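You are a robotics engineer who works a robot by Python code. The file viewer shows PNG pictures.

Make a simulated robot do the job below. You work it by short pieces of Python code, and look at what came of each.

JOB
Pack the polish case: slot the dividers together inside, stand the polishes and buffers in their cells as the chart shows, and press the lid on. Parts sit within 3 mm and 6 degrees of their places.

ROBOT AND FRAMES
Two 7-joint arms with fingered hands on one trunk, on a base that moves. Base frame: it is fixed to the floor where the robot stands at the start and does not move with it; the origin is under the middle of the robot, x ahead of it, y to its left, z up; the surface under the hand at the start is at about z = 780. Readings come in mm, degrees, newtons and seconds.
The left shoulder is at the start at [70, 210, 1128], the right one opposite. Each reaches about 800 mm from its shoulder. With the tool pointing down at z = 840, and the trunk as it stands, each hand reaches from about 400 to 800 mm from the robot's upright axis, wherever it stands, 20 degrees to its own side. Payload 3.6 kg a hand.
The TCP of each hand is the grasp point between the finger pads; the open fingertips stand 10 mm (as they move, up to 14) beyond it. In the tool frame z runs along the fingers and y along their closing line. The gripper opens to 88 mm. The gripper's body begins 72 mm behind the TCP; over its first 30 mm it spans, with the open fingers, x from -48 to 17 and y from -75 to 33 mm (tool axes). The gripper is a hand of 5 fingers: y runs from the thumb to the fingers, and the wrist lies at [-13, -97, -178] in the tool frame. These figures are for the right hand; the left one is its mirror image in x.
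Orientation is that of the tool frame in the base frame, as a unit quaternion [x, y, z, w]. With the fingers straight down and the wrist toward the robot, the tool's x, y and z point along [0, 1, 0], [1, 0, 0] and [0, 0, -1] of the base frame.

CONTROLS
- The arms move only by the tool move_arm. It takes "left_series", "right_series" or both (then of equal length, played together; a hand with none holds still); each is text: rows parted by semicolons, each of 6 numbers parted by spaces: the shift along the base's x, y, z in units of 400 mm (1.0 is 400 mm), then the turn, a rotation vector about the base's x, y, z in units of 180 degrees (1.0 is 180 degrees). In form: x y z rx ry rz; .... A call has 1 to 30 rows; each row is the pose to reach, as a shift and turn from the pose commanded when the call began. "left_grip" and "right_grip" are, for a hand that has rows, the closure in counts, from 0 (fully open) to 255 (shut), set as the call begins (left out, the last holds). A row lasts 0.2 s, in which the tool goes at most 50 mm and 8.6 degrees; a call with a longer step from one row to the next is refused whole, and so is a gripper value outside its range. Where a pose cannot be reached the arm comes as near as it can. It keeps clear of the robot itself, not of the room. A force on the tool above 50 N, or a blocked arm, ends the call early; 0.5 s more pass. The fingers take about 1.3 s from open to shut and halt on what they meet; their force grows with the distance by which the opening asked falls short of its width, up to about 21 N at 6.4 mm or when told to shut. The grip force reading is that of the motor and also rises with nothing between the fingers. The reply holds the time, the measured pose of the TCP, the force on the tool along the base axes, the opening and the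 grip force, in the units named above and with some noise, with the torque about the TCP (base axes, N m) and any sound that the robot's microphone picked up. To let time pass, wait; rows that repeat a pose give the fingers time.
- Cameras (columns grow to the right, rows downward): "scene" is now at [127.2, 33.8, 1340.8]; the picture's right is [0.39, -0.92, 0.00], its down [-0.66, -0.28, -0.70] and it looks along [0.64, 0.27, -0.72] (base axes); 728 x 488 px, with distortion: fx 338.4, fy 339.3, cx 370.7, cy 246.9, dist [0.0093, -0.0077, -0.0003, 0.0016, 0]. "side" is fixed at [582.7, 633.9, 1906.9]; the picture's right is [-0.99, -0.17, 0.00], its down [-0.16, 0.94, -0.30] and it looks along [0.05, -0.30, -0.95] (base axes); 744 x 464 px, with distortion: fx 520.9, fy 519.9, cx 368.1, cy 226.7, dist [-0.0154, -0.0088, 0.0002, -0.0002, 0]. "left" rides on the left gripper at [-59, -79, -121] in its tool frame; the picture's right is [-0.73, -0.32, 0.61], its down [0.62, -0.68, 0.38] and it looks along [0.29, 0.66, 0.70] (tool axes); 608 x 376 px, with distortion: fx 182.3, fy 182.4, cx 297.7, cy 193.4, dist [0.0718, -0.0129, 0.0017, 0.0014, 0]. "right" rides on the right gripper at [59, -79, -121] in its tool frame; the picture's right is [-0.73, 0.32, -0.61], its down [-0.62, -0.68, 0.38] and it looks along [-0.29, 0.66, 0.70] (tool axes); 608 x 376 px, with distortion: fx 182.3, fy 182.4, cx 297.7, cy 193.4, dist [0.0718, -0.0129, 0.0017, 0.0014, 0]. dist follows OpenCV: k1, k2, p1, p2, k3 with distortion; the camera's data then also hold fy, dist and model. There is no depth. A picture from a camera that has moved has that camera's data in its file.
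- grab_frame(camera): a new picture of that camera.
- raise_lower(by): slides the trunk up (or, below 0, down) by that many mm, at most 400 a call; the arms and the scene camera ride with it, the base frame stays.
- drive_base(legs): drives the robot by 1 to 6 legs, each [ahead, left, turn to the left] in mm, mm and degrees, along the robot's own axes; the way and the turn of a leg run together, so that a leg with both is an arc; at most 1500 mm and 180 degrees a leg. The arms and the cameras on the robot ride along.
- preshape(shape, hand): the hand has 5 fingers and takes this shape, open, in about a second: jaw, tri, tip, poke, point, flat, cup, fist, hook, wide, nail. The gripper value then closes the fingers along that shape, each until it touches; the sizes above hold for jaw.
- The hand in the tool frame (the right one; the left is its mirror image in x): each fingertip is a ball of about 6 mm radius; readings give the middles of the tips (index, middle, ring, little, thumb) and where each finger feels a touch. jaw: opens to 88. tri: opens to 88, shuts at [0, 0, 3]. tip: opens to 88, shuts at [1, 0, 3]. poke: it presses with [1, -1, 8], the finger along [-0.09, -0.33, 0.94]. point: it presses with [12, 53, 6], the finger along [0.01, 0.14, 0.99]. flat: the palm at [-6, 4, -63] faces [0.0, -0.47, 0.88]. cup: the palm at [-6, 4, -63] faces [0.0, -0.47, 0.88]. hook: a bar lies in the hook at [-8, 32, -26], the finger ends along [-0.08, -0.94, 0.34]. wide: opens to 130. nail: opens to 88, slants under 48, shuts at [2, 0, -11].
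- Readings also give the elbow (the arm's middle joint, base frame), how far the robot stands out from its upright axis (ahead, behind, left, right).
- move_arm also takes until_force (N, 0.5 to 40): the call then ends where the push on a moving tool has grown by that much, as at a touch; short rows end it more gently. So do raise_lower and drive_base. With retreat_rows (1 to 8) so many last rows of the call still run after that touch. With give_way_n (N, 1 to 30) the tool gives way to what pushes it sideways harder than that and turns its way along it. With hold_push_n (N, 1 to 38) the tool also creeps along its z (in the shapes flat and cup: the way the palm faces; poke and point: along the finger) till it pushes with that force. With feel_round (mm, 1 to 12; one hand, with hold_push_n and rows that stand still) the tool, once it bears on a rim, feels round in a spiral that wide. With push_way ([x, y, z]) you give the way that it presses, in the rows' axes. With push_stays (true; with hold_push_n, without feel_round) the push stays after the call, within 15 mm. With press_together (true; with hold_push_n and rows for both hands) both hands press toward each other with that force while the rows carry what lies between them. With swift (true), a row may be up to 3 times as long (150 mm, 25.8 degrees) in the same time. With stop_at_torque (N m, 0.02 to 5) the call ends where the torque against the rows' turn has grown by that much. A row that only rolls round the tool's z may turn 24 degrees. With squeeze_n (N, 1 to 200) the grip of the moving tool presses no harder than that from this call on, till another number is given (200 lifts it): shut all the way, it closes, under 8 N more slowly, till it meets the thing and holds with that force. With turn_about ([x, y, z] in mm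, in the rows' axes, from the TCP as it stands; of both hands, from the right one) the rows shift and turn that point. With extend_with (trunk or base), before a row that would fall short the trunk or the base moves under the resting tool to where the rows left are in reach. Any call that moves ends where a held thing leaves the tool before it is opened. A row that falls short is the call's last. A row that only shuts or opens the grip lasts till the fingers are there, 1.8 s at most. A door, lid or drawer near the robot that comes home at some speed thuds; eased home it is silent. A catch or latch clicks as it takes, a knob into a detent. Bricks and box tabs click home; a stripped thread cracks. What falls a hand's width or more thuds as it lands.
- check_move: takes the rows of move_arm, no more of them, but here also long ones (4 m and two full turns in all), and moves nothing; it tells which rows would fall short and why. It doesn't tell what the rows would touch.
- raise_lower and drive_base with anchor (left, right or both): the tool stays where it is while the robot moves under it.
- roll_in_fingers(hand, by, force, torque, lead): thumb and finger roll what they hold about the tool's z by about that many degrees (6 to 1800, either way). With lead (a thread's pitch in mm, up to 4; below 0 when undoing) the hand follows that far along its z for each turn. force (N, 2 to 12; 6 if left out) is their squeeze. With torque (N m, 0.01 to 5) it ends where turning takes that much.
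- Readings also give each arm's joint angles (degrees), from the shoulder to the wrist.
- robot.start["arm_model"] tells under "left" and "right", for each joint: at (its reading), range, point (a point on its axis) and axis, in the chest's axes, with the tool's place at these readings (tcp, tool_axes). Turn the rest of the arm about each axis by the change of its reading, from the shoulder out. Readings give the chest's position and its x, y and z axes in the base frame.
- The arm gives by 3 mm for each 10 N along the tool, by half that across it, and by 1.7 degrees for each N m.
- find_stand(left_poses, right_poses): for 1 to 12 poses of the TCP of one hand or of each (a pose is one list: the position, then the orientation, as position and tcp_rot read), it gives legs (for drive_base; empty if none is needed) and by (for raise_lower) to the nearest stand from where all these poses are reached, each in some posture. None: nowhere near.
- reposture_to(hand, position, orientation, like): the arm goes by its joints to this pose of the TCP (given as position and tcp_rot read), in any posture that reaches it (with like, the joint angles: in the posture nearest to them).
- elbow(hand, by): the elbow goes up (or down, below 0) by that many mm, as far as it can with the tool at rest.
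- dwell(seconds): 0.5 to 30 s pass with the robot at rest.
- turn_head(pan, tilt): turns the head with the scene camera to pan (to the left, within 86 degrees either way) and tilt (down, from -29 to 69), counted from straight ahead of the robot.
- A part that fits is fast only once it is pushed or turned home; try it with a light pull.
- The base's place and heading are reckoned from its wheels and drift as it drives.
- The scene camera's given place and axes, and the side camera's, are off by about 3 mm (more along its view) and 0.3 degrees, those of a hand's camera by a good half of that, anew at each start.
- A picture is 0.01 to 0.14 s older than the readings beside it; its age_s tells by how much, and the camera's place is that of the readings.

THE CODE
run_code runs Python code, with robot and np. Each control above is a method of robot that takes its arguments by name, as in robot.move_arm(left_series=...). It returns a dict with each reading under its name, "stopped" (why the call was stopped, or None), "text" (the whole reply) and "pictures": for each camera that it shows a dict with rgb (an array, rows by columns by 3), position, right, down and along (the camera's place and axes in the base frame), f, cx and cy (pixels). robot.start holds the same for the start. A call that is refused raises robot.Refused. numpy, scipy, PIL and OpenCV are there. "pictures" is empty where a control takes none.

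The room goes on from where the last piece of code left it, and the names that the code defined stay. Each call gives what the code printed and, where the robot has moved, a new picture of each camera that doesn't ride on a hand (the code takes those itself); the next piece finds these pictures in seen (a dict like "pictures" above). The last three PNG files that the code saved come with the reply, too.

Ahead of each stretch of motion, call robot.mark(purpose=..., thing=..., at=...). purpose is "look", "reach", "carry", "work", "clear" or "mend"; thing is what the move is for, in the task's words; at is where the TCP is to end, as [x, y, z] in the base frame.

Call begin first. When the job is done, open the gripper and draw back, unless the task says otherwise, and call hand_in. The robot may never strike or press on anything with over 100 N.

Request:
begin()

```text
The code runs in /workdir/runs/start0.
clock: 0.0
left_position: [384.6, 396.0, 1061.4]
left_tcp_rot: [0.708, 0.706, -0.001, 0.001]
left_ft_force: [0.7, -0.5, 0.6]
left_torque: [0.01, -0.01, 0.0]
left_gripper_width: 87.9
left_grasp_force: 0.0
left_shape: jaw
left_fingertips: [[-5.4, 48.6, 1.4], [9.2, 49.7, 3.1], [23.3, 50.5, 0.2], [35.5, 48.0, -16.0], [0.3, -51.0, 1.2]]
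left_joint angles: [-66.4, 79.2, 93.6, 128.7, 85.9, -80.9, 28.3]
left_elbow: [44.0, 517.7, 1119.9]
right_position: [542.6, 35.4, 1120.6]
right_tcp_rot: [0.707, 0.707, 0.0, -0.001]
right_ft_force: [0.0, -0.2, -0.8]
right_torque: [0.02, 0.03, 0.0]
right_gripper_width: 87.6
right_grasp_force: 0.0
right_shape: jaw
right_fingertips: [[4.7, 49.7, 1.3], [-9.2, 49.6, 2.9], [-22.7, 50.2, -0.3], [-35.7, 47.3, -16.6], [0.0, -50.6, 0.9]]
right_joint angles: [120.4, 12.9, -97.4, 87.8, -96.2, 80.8, -104.1]
right_elbow: [331.1, -251.8, 1279.6]
trunk travel left (down, up): [-664.0, 276.0]
robot x, y, heading: [-1.5, -0.5, 0.1]
stands out: [607.0, 267.0, 582.0, 311.0]
chest position: [1.6, 1.0, 1129.0]
chest axes: [[1.0, 0.0, -0.0022], [0.0, 1.0, -0.0016], [0.0022, 0.0016, 1.0]]
head pan, tilt: [23.1, 45.6]
at 0 s; pictures: scene, side
```

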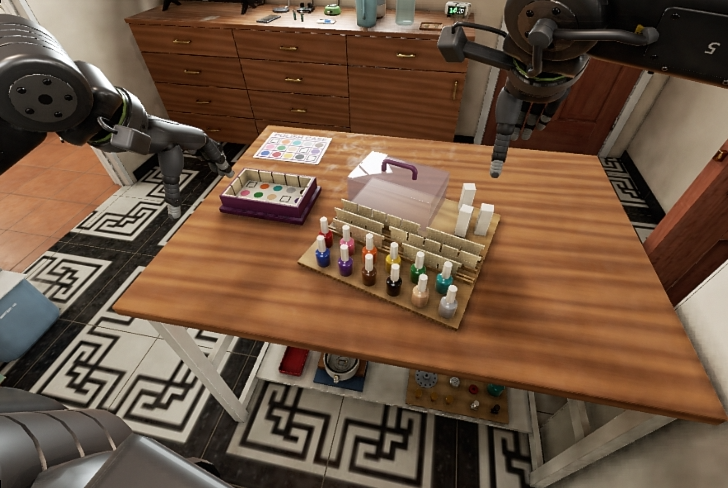

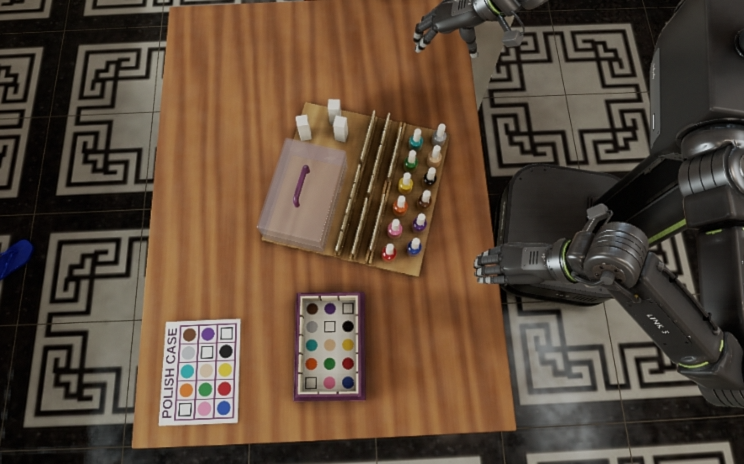

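```python
import numpy as np, cv2
from PIL import Image
print(robot.start.keys())
P=robot.start['pictures']
for k,v in P.items():
    print(k,{a:(b if a!='rgb' else b.shape) for a,b in v.items()})
def crop(p,box,s,name):
    im=Image.fromarray(p['rgb']).crop(box)
    im=im.resize((int(im.width*s),int(im.height*s)),Image.BICUBIC); im.save(name)
crop(P['side'],(240,85,470,295),5,'a.png')
crop(P['side'],(150,275,390,435),5,'b.png')
crop(P['scene'],(200,120,520,340),4,'c.png')
print(robot.start['arm_model'])
```

```text
dict_keys(['stopped', 'text', 'clock', 'left_position', 'left_tcp_rot', 'left_ft_force', 'left_torque', 'left_gripper_width', 'left_grasp_force', 'left_shape', 'left_fingertips', 'left_joint angles', 'left_elbow', 'right_position', 'right_tcp_rot', 'right_ft_force', 'right_torque', 'right_gripper_width', 'right_grasp_force', 'right_shape', 'right_fingertips', 'right_joint angles', 'right_elbow', 'trunk travel left (down, up)', 'robot x, y, heading', 'stands out', 'chest position', 'chest axes', 'head pan, tilt', 'pictures', 'arm_model'])
scene {'position': array([ 127.2,   33.8, 1340.8]), 'right': array([ 3.922e-01, -9.199e-01,  6.000e-04]), 'down': array([-0.6589, -0.2814, -0.6976]), 'along': array([ 0.6419,  0.2732, -0.7165]), 'f': 338.4, 'cx': 370.7, 'cy': 246.9, 'fy': 339.3, 'dist': array([ 0.0093, -0.0077, -0.0003,  0.0016,  0.    ]), 'model': 'radial', 'age_s': 0.096, 'rgb': (488, 728, 3)}
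right {'position': array([ 463.8,   93.3, 1241.8]), 'right': array([ 0.3227, -0.7265,  0.6068]), 'down': array([-0.6821, -0.6229, -0.3831]), 'along': array([ 0.6562, -0.2903, -0.6965]), 'f': 182.3, 'cx': 297.7, 'cy': 193.4, 'fy': 182.4, 'dist': array([ 0.0718, -0.0129,  0.0017,  0.0014,  0.    ]), 'model': 'radial', 'age_s': 0.093, 'rgb': (376, 608, 3)}
left {'position': array([ 304.7,  336.8, 1182.4]), 'right': array([-0.3241, -0.7253, -0.6074]), 'down': array([-0.6802,  0.6248, -0.3833]), 'along': array([ 0.6575,  0.2889, -0.6958]), 'f': 182.3, 'cx': 297.7, 'cy': 193.4, 'fy': 182.4, 'dist': array([ 0.0718, -0.0129,  0.0017,  0.0014,  0.    ]), 'model': 'radial', 'age_s': 0.072, 'rgb': (376, 608, 3)}
side {'position': array([ 582.7,  633.9, 1906.9]), 'right': array([-0.9856, -0.1689,  0.    ]), 'down': array([-0.1608,  0.9388, -0.3047]), 'along': array([ 0.0515, -0.3003, -0.9524]), 'f': 520.9, 'cx': 368.1, 'cy': 226.7, 'fy': 519.9, 'dist': array([-0.0154, -0.0088,  0.0002, -0.0002,  0.    ]), 'model': 'radial', 'age_s': 0.081, 'rgb': (464, 744, 3)}
{'left': {'at': [-66.36, 79.22, 93.59, 128.7, 85.95, -80.95, 28.28], 'range': [[-66.0, 170.0], [-23.0, 147.0], [-147.0, 147.0], [2.0, 144.0], [-164.0, 164.0], [-81.0, 81.0], [-172.0, 172.0]], 'point': [[67.6, 140.6, 0.5], [67.6, 208.5, 0.6], [51.8, 298.9, -6.2], [40.5, 515.3, -8.8], [125.8, 497.3, 35.0], [281.8, 404.4, 114.1], [315.0, 404.4, 70.3]], 'axis': [[0.0, -1.0, -0.0016], [0.403, 0.0014, -0.9152], [0.1711, -0.9825, 0.0738], [0.4586, 0.0131, -0.8886], [-0.7876, 0.4692, -0.3995], [-0.3782, -0.8799, -0.2877], [-0.6044, -0.0007, 0.7967]], 'slides': [False, False, False, False, False, False, False], 'tcp': [379.2, 392.0, -63.5], 'tool_axes': [[0.0009, 1.0, 0.0016], [1.0, -0.0009, 0.0032], [0.0032, 0.0016, -1.0]]}, 'right':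 {'at': [120.37, 12.86, -97.42, 87.82, -96.23, 80.85, -104.09], 'range': [[-66.0, 170.0], [-23.0, 147.0], [-147.0, 147.0], [2.0, 144.0], [-164.0, 164.0], [-81.0, 81.0], [-172.0, 172.0]], 'point': [[67.6, -144.1, 0.1], [67.6, -212.1, 0.0], [144.9, -232.6, 45.5], [332.7, -252.4, 151.7], [383.7, -170.8, 168.0], [440.6, 18.9, 172.2], [473.8, 19.0, 128.3]], 'axis': [[0.0, -1.0, -0.0016], [0.5074, 0.0014, -0.8617], [0.8401, -0.2233, 0.4944], [-0.4784, 0.1246, 0.8693], [0.2874, 0.9576, 0.021], [-0.7729, 0.2448, -0.5854], [0.6042, 0.0022, -0.7969]], 'slides': [False, False, False, False, False, False, False], 'tcp': [538.0, 32.0, -5.3], 'tool_axes': [[-0.0002, 1.0, 0.0026], [1.0, 0.0002, 0.0029], [0.0029, 0.0026, -1.0]]}}
at 0 s; pictures: a.png, b.png, c.png
```

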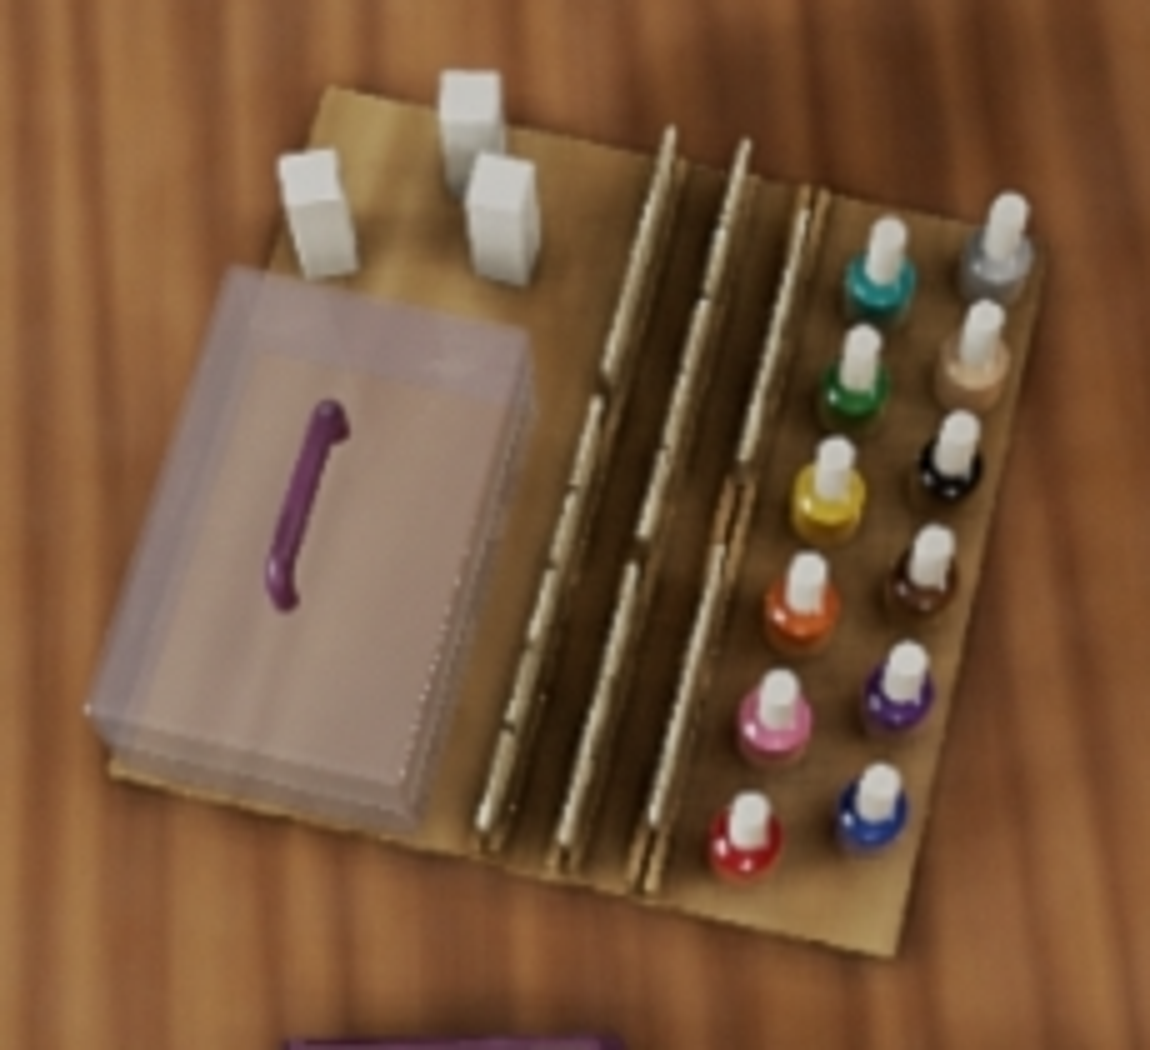

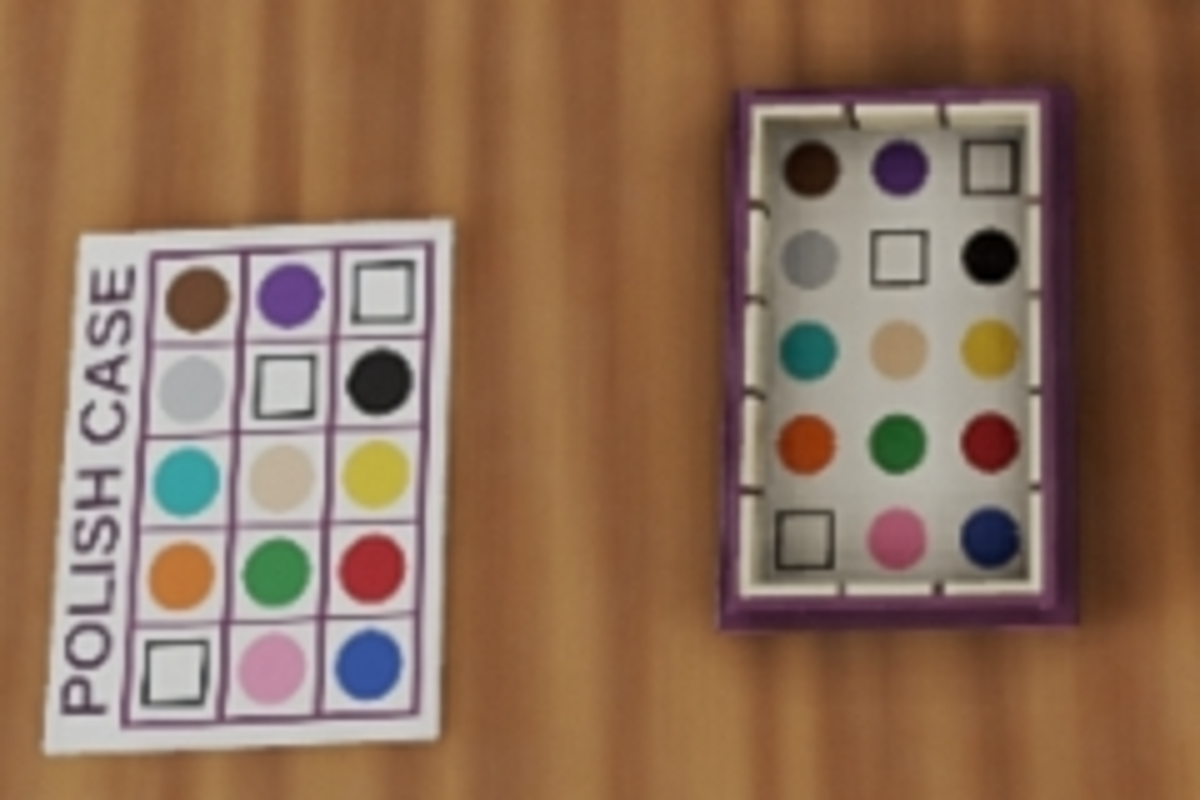

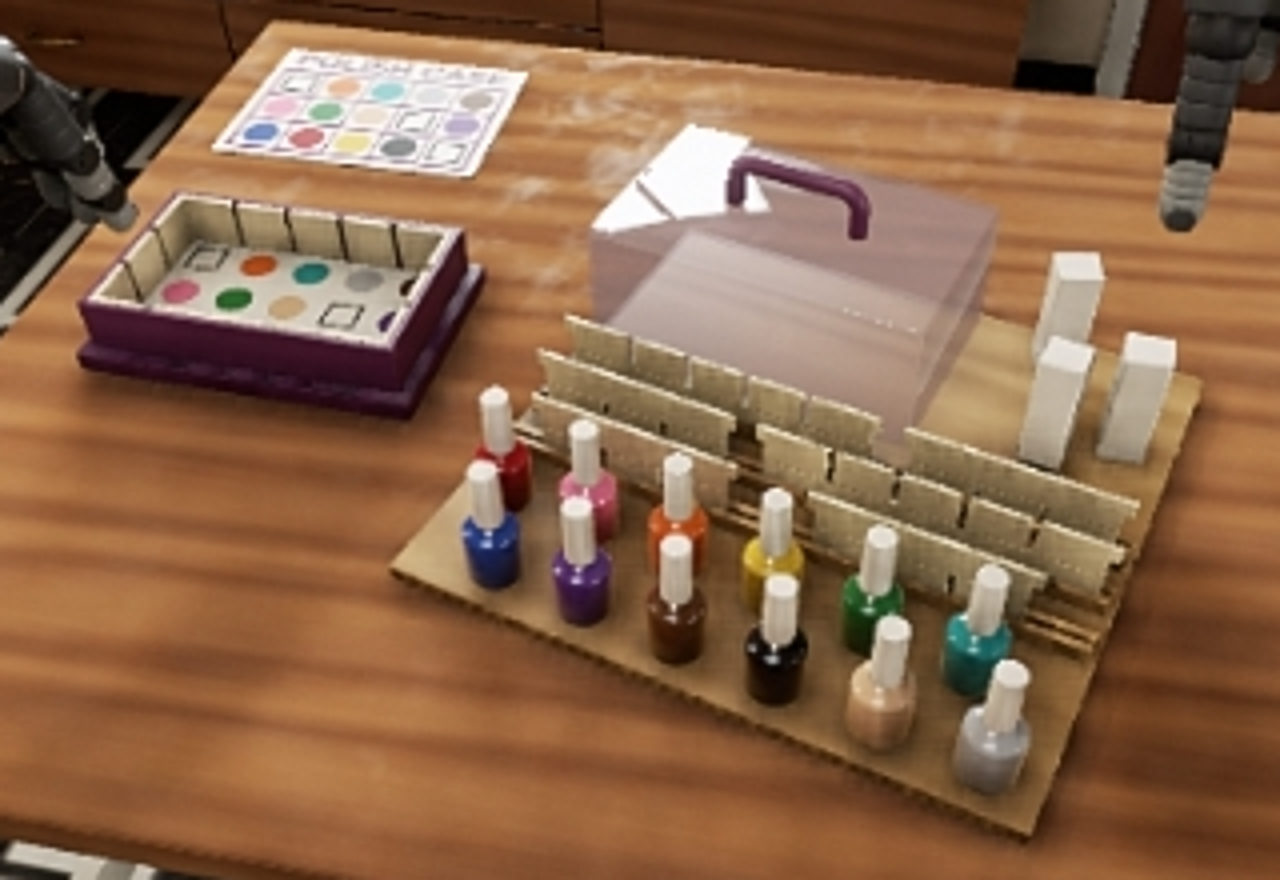

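```python
import time
def grab(cam,n=1):
    ims=[];p=None
    for i in range(n):
        r=robot.grab_frame(camera=cam)
        p=r['pictures'][cam]; ims.append(p['rgb'].astype(np.float32))
    p=dict(p); p['rgb']=np.clip(np.mean(ims,0)+.5,0,255).astype(np.uint8)
    return p
t=time.time()
r=robot.grab_frame(camera='left'); print(r.keys(), r['text'])
S0={c:grab(c,4) for c in ['scene','side','left','right']}
print(time.time()-t)
crop(S0['left'],(0,0,608,376),2.2,'a.png')
crop(S0['right'],(0,0,608,376),2.2,'b.png')
crop(S0['scene'],(310,185,500,305),7,'c.png')
```

```text
dict_keys(['stopped', 'text', 'taken', 'pictures']) taken
11.698773860931396
at 0 s; pictures: a.png, b.png, c.png
```

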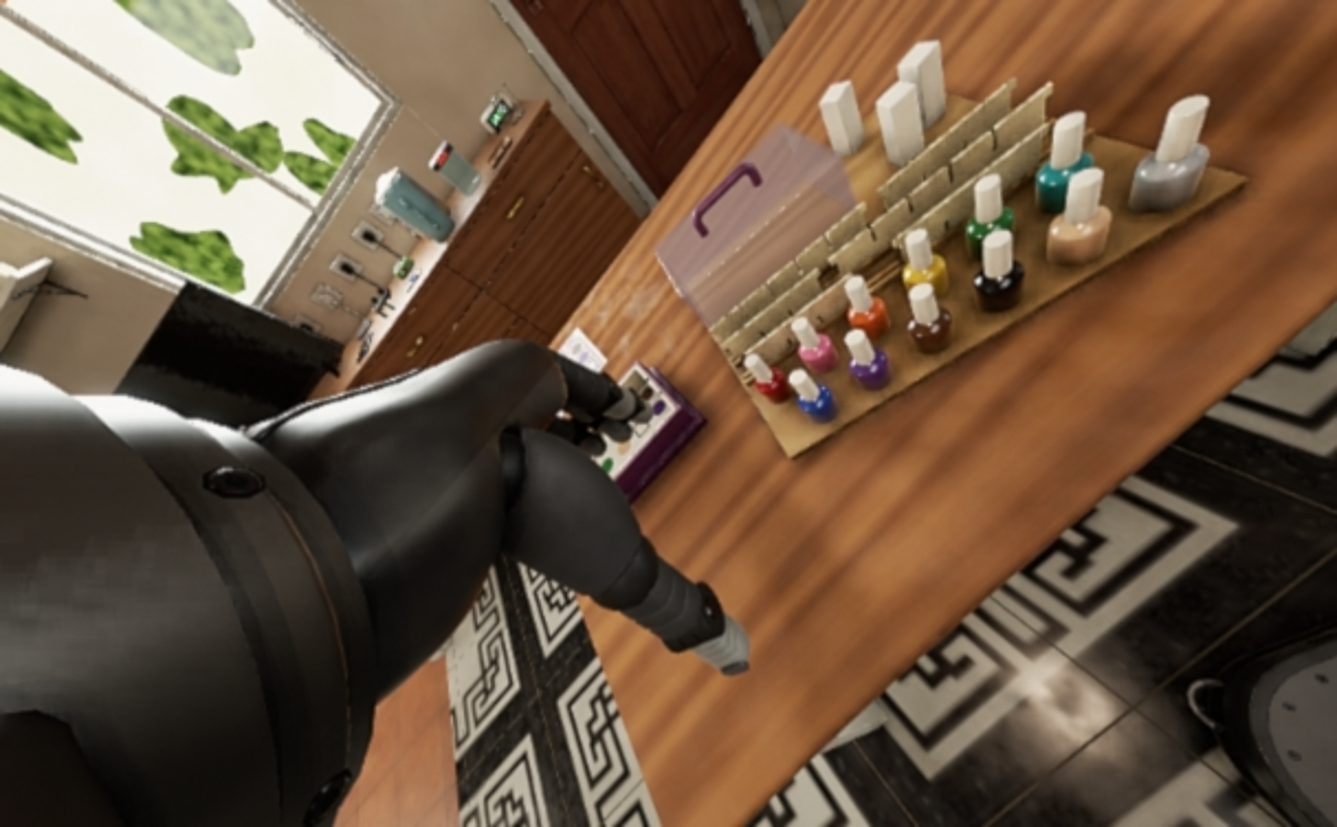

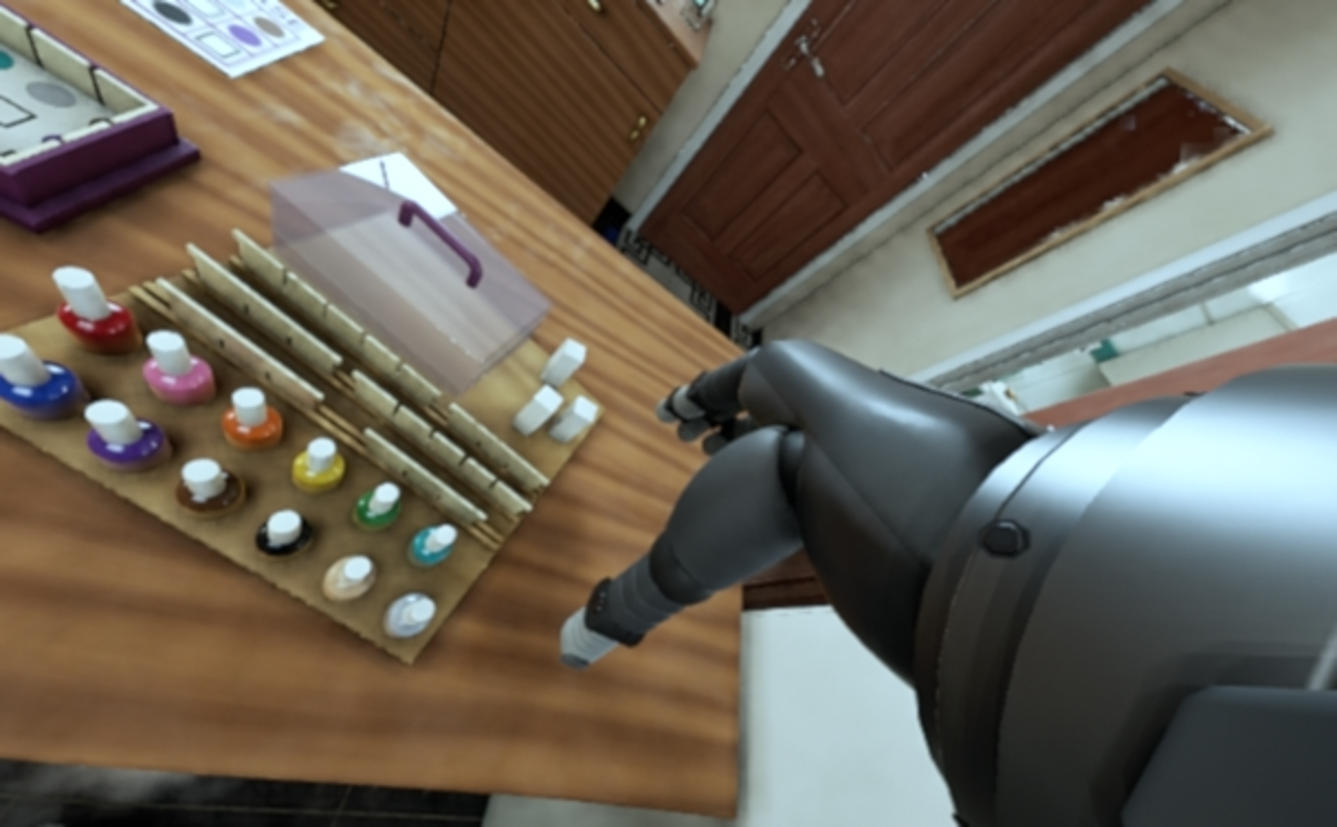

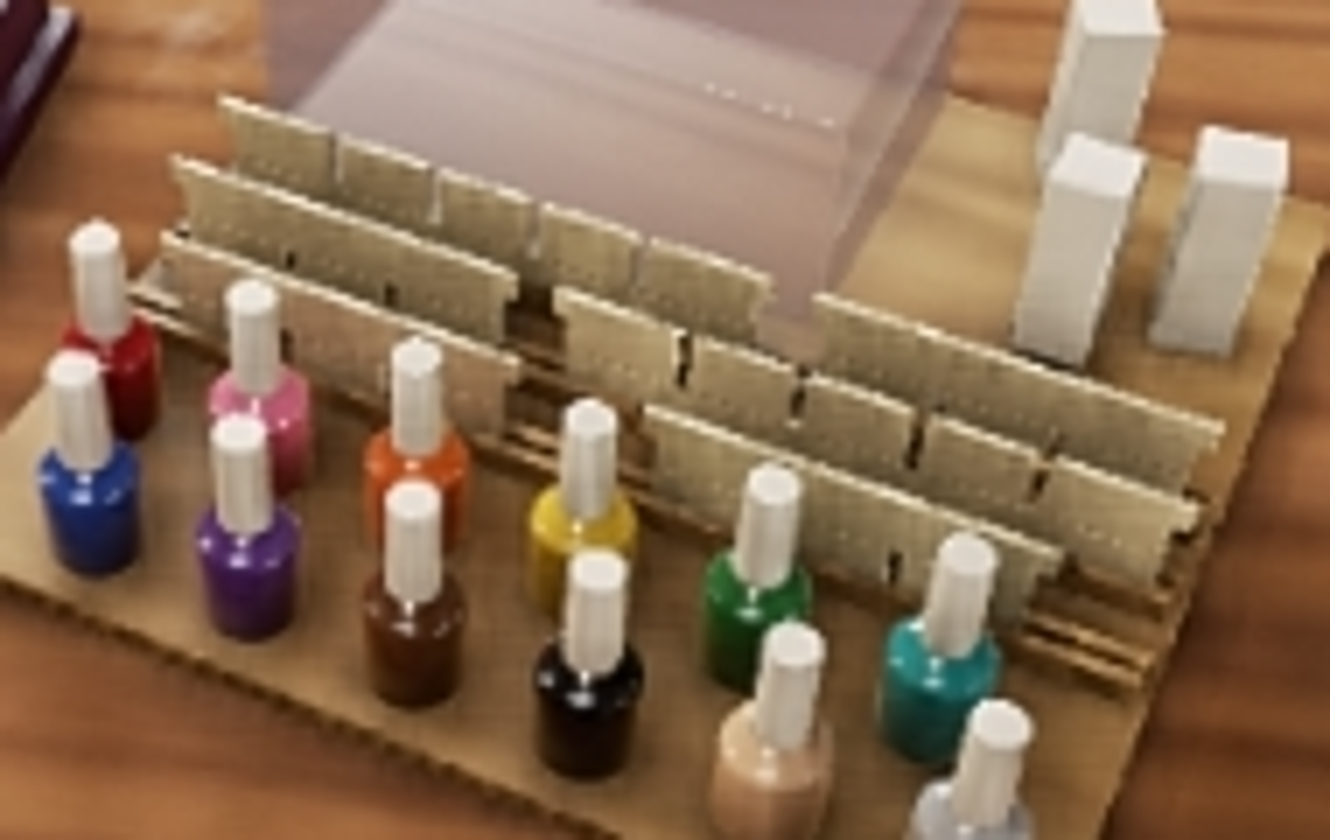

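```python
from scipy.spatial.transform import Rotation as Rot
from scipy.optimize import least_squares
from PIL import ImageDraw
np.set_printoptions(precision=2,suppress=True,linewidth=160)
def camR(p):
    R=np.array([p['right'],p['down'],p['along']],float)
    u,s,vt=np.linalg.svd(R); return u@vt
def Kd(p): return np.array([[p['f'],0,p['cx']],[0,p['fy'],p['cy']],[0,0,1.]]),np.array(p['dist'],float)
def proj(p,X):
    X=np.atleast_2d(np.array(X,float)); c=(X-p['position'])@camR(p).T
    K,d=Kd(p)
    x=c[:,0]/c[:,2]; y=c[:,1]/c[:,2]; r2=x*x+y*y
    k=1+d[0]*r2+d[1]*r2*r2+d[4]*r2**3
    xd=x*k+2*d[2]*x*y+d[3]*(r2+2*x*x); yd=y*k+d[2]*(r2+2*y*y)+2*d[3]*x*y
    return np.stack([K[0,0]*xd+K[0,2],K[1,1]*yd+K[1,2]],1)
def ray(p,uv):
    K,d=Kd(p); uv=np.array(uv,float).reshape(-1,1,2)
    n=cv2.undistortPointsIter(uv,K,d,None,None,(cv2.TERM_CRITERIA_COUNT|cv2.TERM_CRITERIA_EPS,100,1e-9)).reshape(-1,2)
    v=np.c_[n,np.ones(len(n))]@camR(p); return v/np.linalg.norm(v,axis=1,keepdims=True)
def onz(p,uv,z):
    v=ray(p,uv); t=(z-p['position'][2])/v[:,2]; return p['position']+v*t[:,None]
def tri(obs):
    A=np.zeros((3,3));b=np.zeros(3)
    for p,uv in obs:
        v=ray(p,uv)[0]; M=np.eye(3)-np.outer(v,v); A+=M; b+=M@p['position']
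    X=np.linalg.solve(A,b)
    return X,[ (proj(p,X)[0]-np.array(uv)).round(1).tolist() for p,uv in obs]
def zoom(p,box,s,name,pts=None,lines=None,grid=True,gain=1.0):
    # pixel-centre convention: pixel i covers i-0.5..i+0.5
    x0,y0,x1,y1=box
    a=p['rgb']
    if gain!=1: a=np.clip(255*(a/255.)**(1/gain),0,255).astype(np.uint8)
    im=Image.fromarray(a).crop(box).resize((int((x1-x0)*s),int((y1-y0)*s)),Image.BICUBIC)
    d=ImageDraw.Draw(im)
    f=lambda u,v:((u-x0+.5)*s,(v-y0+.5)*s)
    if grid:
        st=10 if s>=5 else 20
        for u in range((x0//st+1)*st,x1,st):
            X,_=f(u,0); d.line([(X,0),(X,8)],fill=(0,255,255)); d.text((X+2,8),str(u),fill=(0,255,255))
        for v in range((y0//st+1)*st,y1,st):
            _,Y=f(0,v); d.line([(0,Y),(8,Y)],fill=(0,255,255)); d.text((10,Y-4),str(v),fill=(0,255,255))
    if pts is not None:
        for u,v in proj(p,pts):
            X,Y=f(u,v); d.line([(X-4,Y),(X+4,Y)],fill=(0,255,0)); d.line([(X,Y-4),(X,Y+4)],fill=(0,255,0))
    if lines is not None:
        for L in lines:
            L=np.array(L,float); Q=np.vstack([np.linspace(L[i],L[i+1],8) for i in range(len(L)-1)])
            d.line([f(u,v) for u,v in proj(p,Q)],fill=(0,255,0))
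    im.save(name)
def Z(box,s): return lambda X,Y:(box[0]+X/s-.5,box[1]+Y/s-.5)
zoom(S0['side'],(285,285,375,410),10,'a.png')
zoom(S0['scene'],(212,160,327,230),11,'b.png')
zoom(S0['side'],(325,100,435,275),7,'c.png')
```

```text
at 0 s; pictures: a.png, b.png, c.png
```

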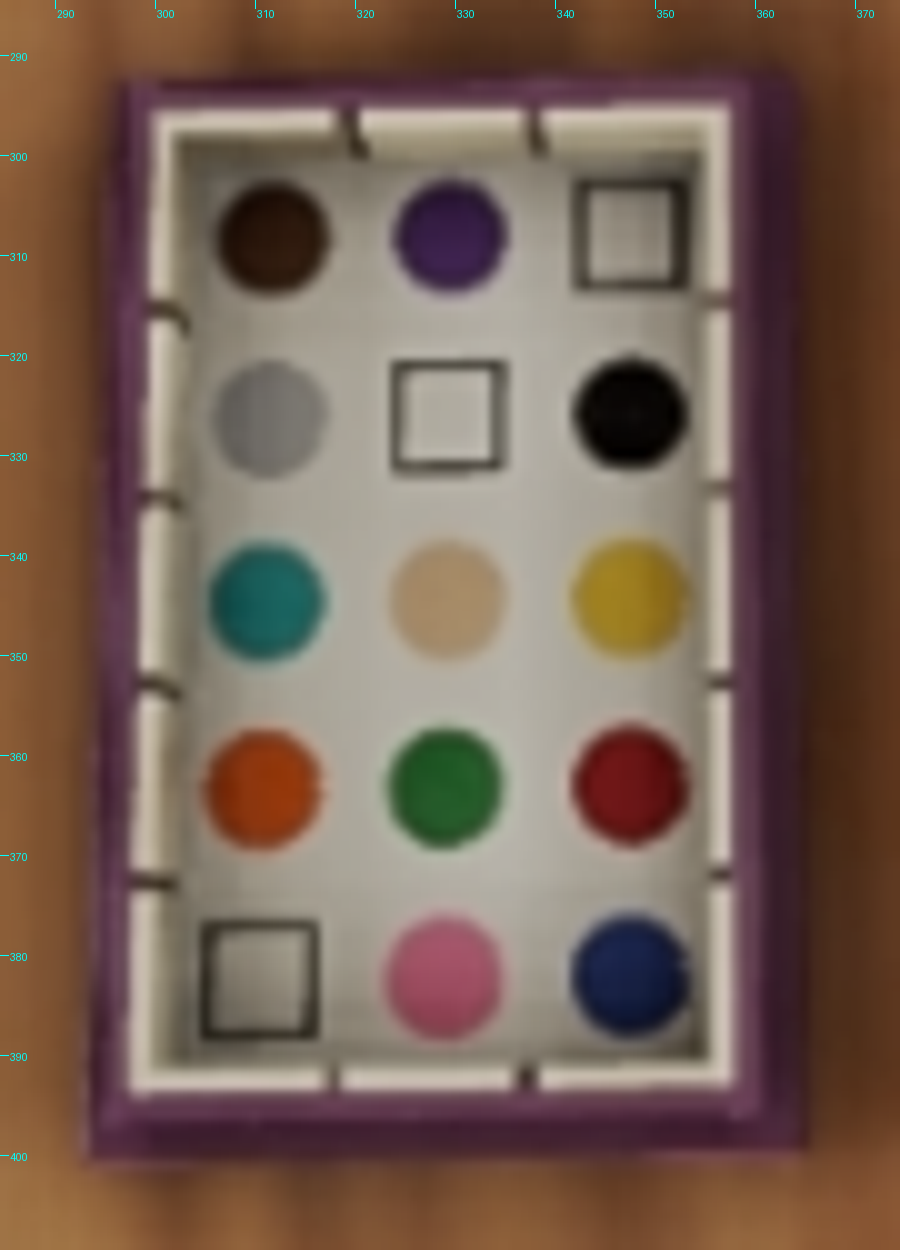

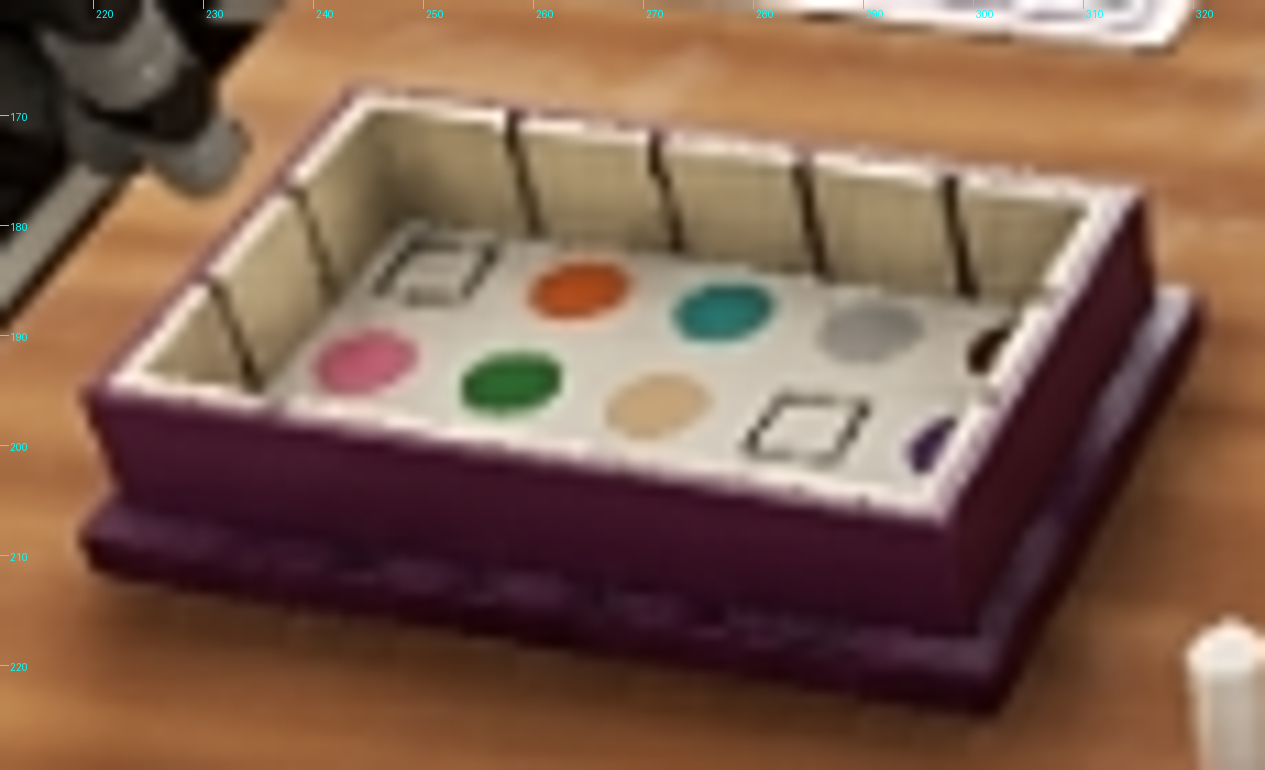

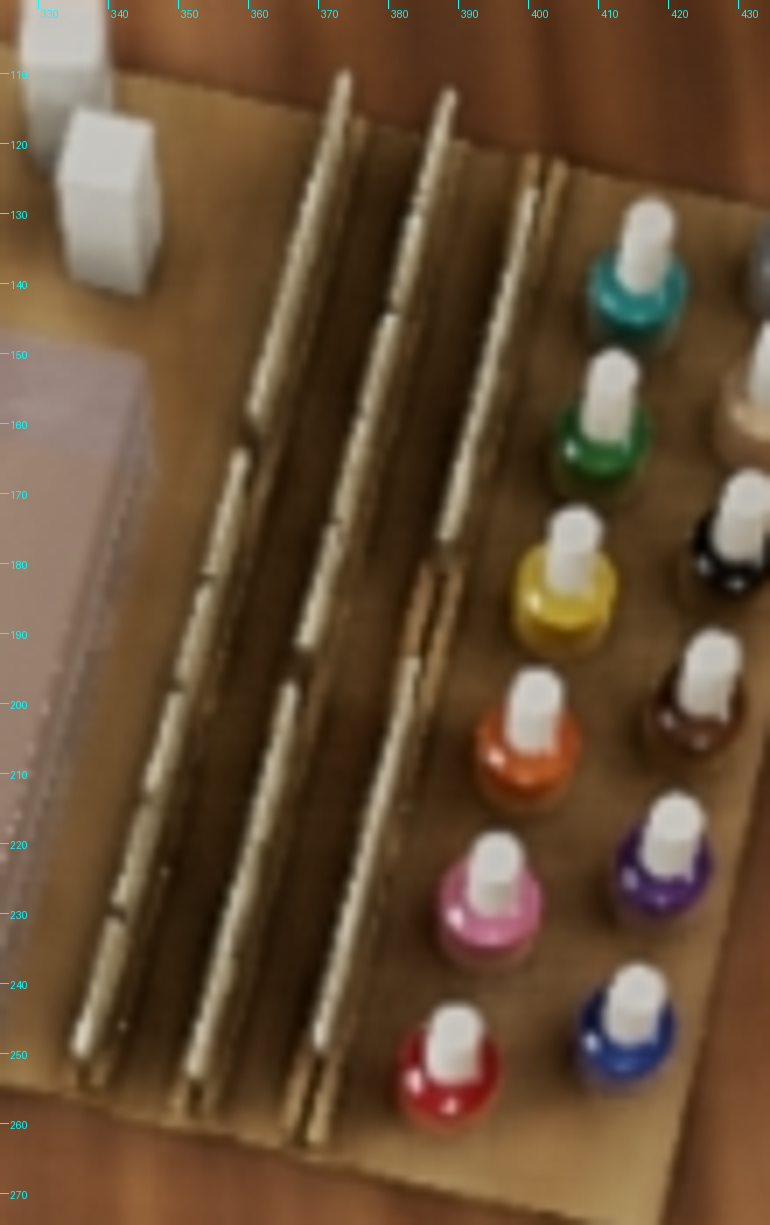

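```python
sd,sc=S0['side'],S0['scene']
a=Z((285,285),10); b=Z((212,160),11)
for n,pa,pb in [('orange',(263,790),(580,290)),('teal',(267,601),(723,312)),('gray',(270,419),(870,333)),('pink',(444,977),(365,362)),('green',(445,787),(511,383)),('beige',(448,600),(657,405)),('sq1',(259,979),(437,268)),('sq2',(449,416),(807,427)),
  ('s1',(150,881),(512,118)),('s2',(155,686),(655,139)),('s3',(158,498),(802,160)),('s4',(163,310),(951,181)),('e1',(333,1081),(297,190)),('e2',(527,1078),(213,283))]:
    print(n,*tri([(sd,a(*pa)),(sc,b(*pb))]))
a=Z((325,100),7); b=Z((310,185),7)
for n,pa,pb in [('r3 L end',(80,1056),(222,97)),('r3 long R end',(240,452),(770,277)),('r3 short L',(253,428),(816,294)),('r3 short R',(345,72),(1223,428)),
 ('r2 short L',(196,1080),(172,158)),('r2 short R',(292,683),(518,276)),('r2 long L',(305,648),(556,288)),('r2 long R',(451,90),(1200,510)),
 ('r1 L L',(320,1050),(163,233)),('r1 L R',(414,658),(520,360)),('r1 R L',(447,543),(645,407)),('r1 R R',(531,187),(1064,552)),
 ('red',(456,1026),(95,238)),('pink',(497,855),(252,297)),('orange',(538,690),(417,355)),('yellow',(577,526),(590,415)),('green',(613,370),(775,483)),('teal',(650,220),(968,553)),('blue',(638,986),(73,368)),('purple',(678,815),(239,433)),('brown',(714,652),(413,498))]:
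    print(n,*tri([(sd,a(*pa)),(sc,b(*pb))]))
```

```text
orange [709.7  596.25 799.22] [[-0.3, -0.4], [-0.4, 0.1]]
teal [716.37 558.77 799.01] [[-0.2, -0.3], [-0.3, 0.1]]
gray [723.5  521.58 798.57] [[-0.3, -0.4], [-0.3, 0.1]]
pink [665.61 626.6  798.91] [[-0.2, -0.3], [-0.3, 0.1]]
green [672.67 589.47 798.76] [[-0.2, -0.3], [-0.3, 0.1]]
beige [679.19 552.23 798.87] [[-0.2, -0.3], [-0.3, 0.1]]
sq1 [702.74 633.29 800.02] [[-0.3, -0.3], [-0.3, 0.1]]
sq2 [686.2  514.84 798.74] [[-0.2, -0.2], [-0.2, 0.1]]
s1 [724.76 618.13 833.49] [[-0.5, -0.6], [-0.6, 0.2]]
s2 [731.45 581.   833.19] [[-0.4, -0.5], [-0.5, 0.2]]
s3 [738.76 544.19 832.36] [[-0.4, -0.6], [-0.5, 0.2]]
s4 [745.62 506.66 832.13] [[-0.3, -0.5], [-0.5, 0.2]]
e1 [681.66 649.32 831.34] [[-0.5, -0.6], [-0.6, 0.2]]
e2 [643.71 642.62 831.51] [[-0.4, -0.4], [-0.4, 0.1]]
r3 L end [700.73 357.91 835.03] [[-0.5, -0.9], [-0.9, 0.4]]
r3 long R end [686.22 154.09 836.71] [[-0.0, -0.1], [-0.1, 0.0]]
r3 short L [685.37 140.94 833.36] [[-0.5, -1.2], [-1.2, 0.5]]
r3 short R [676.26  10.51 834.96] [[-0.1, -0.3], [-0.3, 0.1]]
r2 short L [664.84 359.06 834.44] [[-0.6, -1.0], [-1.0, 0.4]]
r2 short R [656.61 228.64 835.16] [[-0.1, -0.2], [-0.2, 0.1]]
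r2 long L [654.98 215.79 835.55] [[-0.2, -0.5], [-0.5, 0.2]]
r2 long R [640.51  10.83 834.52] [[-0.1, -0.3], [-0.4, 0.1]]
r1 L L [629.18 343.65 834.98] [[-0.6, -1.0], [-1.0, 0.4]]
r1 L R [620.27 213.85 835.74] [[-0.2, -0.3], [-0.3, 0.1]]
r1 R L [616.52 172.38 834.84] [[-0.2, -0.5], [-0.6, 0.2]]
r1 R R [608.68  43.   835.3 ] [[-0.1, -0.2], [-0.2, 0.1]]
red [587.98 340.16 868.03] [[-0.1, -0.1], [-0.1, 0.0]]
pink [584.08 285.18 867.  ] [[-0.0, -0.0], [-0.0, 0.0]]
orange [580.03 230.49 867.29] [[-0.1, -0.1], [-0.2, 0.1]]
yellow [576.05 175.53 868.43] [[0.0, 0.0], [0.0, -0.0]]
green [572.69 120.29 867.04] [[-0.0, -0.0], [-0.0, 0.0]]
teal [568.69  65.68 866.56] [[-0.0, -0.1], [-0.1, 0.0]]
blue [536.47 318.9  867.46] [[0.0, 0.0], [0.0, -0.0]]
purple [532.12 263.6  867.21] [[0.0, 0.0], [0.0, -0.0]]
brown [528.62 209.24 867.03] [[-0.0, -0.0], [-0.0, 0.0]]
at 0 s; pictures: none, as the robot has not moved
```

```python
print('table',onz(sd,[(515,430),(471,5),(133,447),(170,6)],780))
print(onz(sc,[(112,307),(728,419),(268,125),(598,156)],780))
print(tri([(sd,(515,430)),(sc,(112,307))]))
zoom(sd,(250,90,360,260),7,'a.png')
zoom(sc,(340,140,510,250),7,'b.png')
zoom(sc,(290,210,480,335),7,'c.png')
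```

```text
table [[ 277.03  655.34  780.  ]
 [ 479.61 -374.91  780.  ]
 [1031.16  818.1   780.  ]
 [1264.13 -238.67  780.  ]]
[[ 277.27  652.42  780.  ]
 [ 505.03 -405.27  780.  ]
 [1040.34  819.62  780.  ]
 [1268.64 -247.38  780.  ]]
(array([277.19, 655.06, 778.07]), [[-0.3, -0.2], [-0.4, 0.1]])
at 0 s; pictures: a.png, b.png, c.png
```

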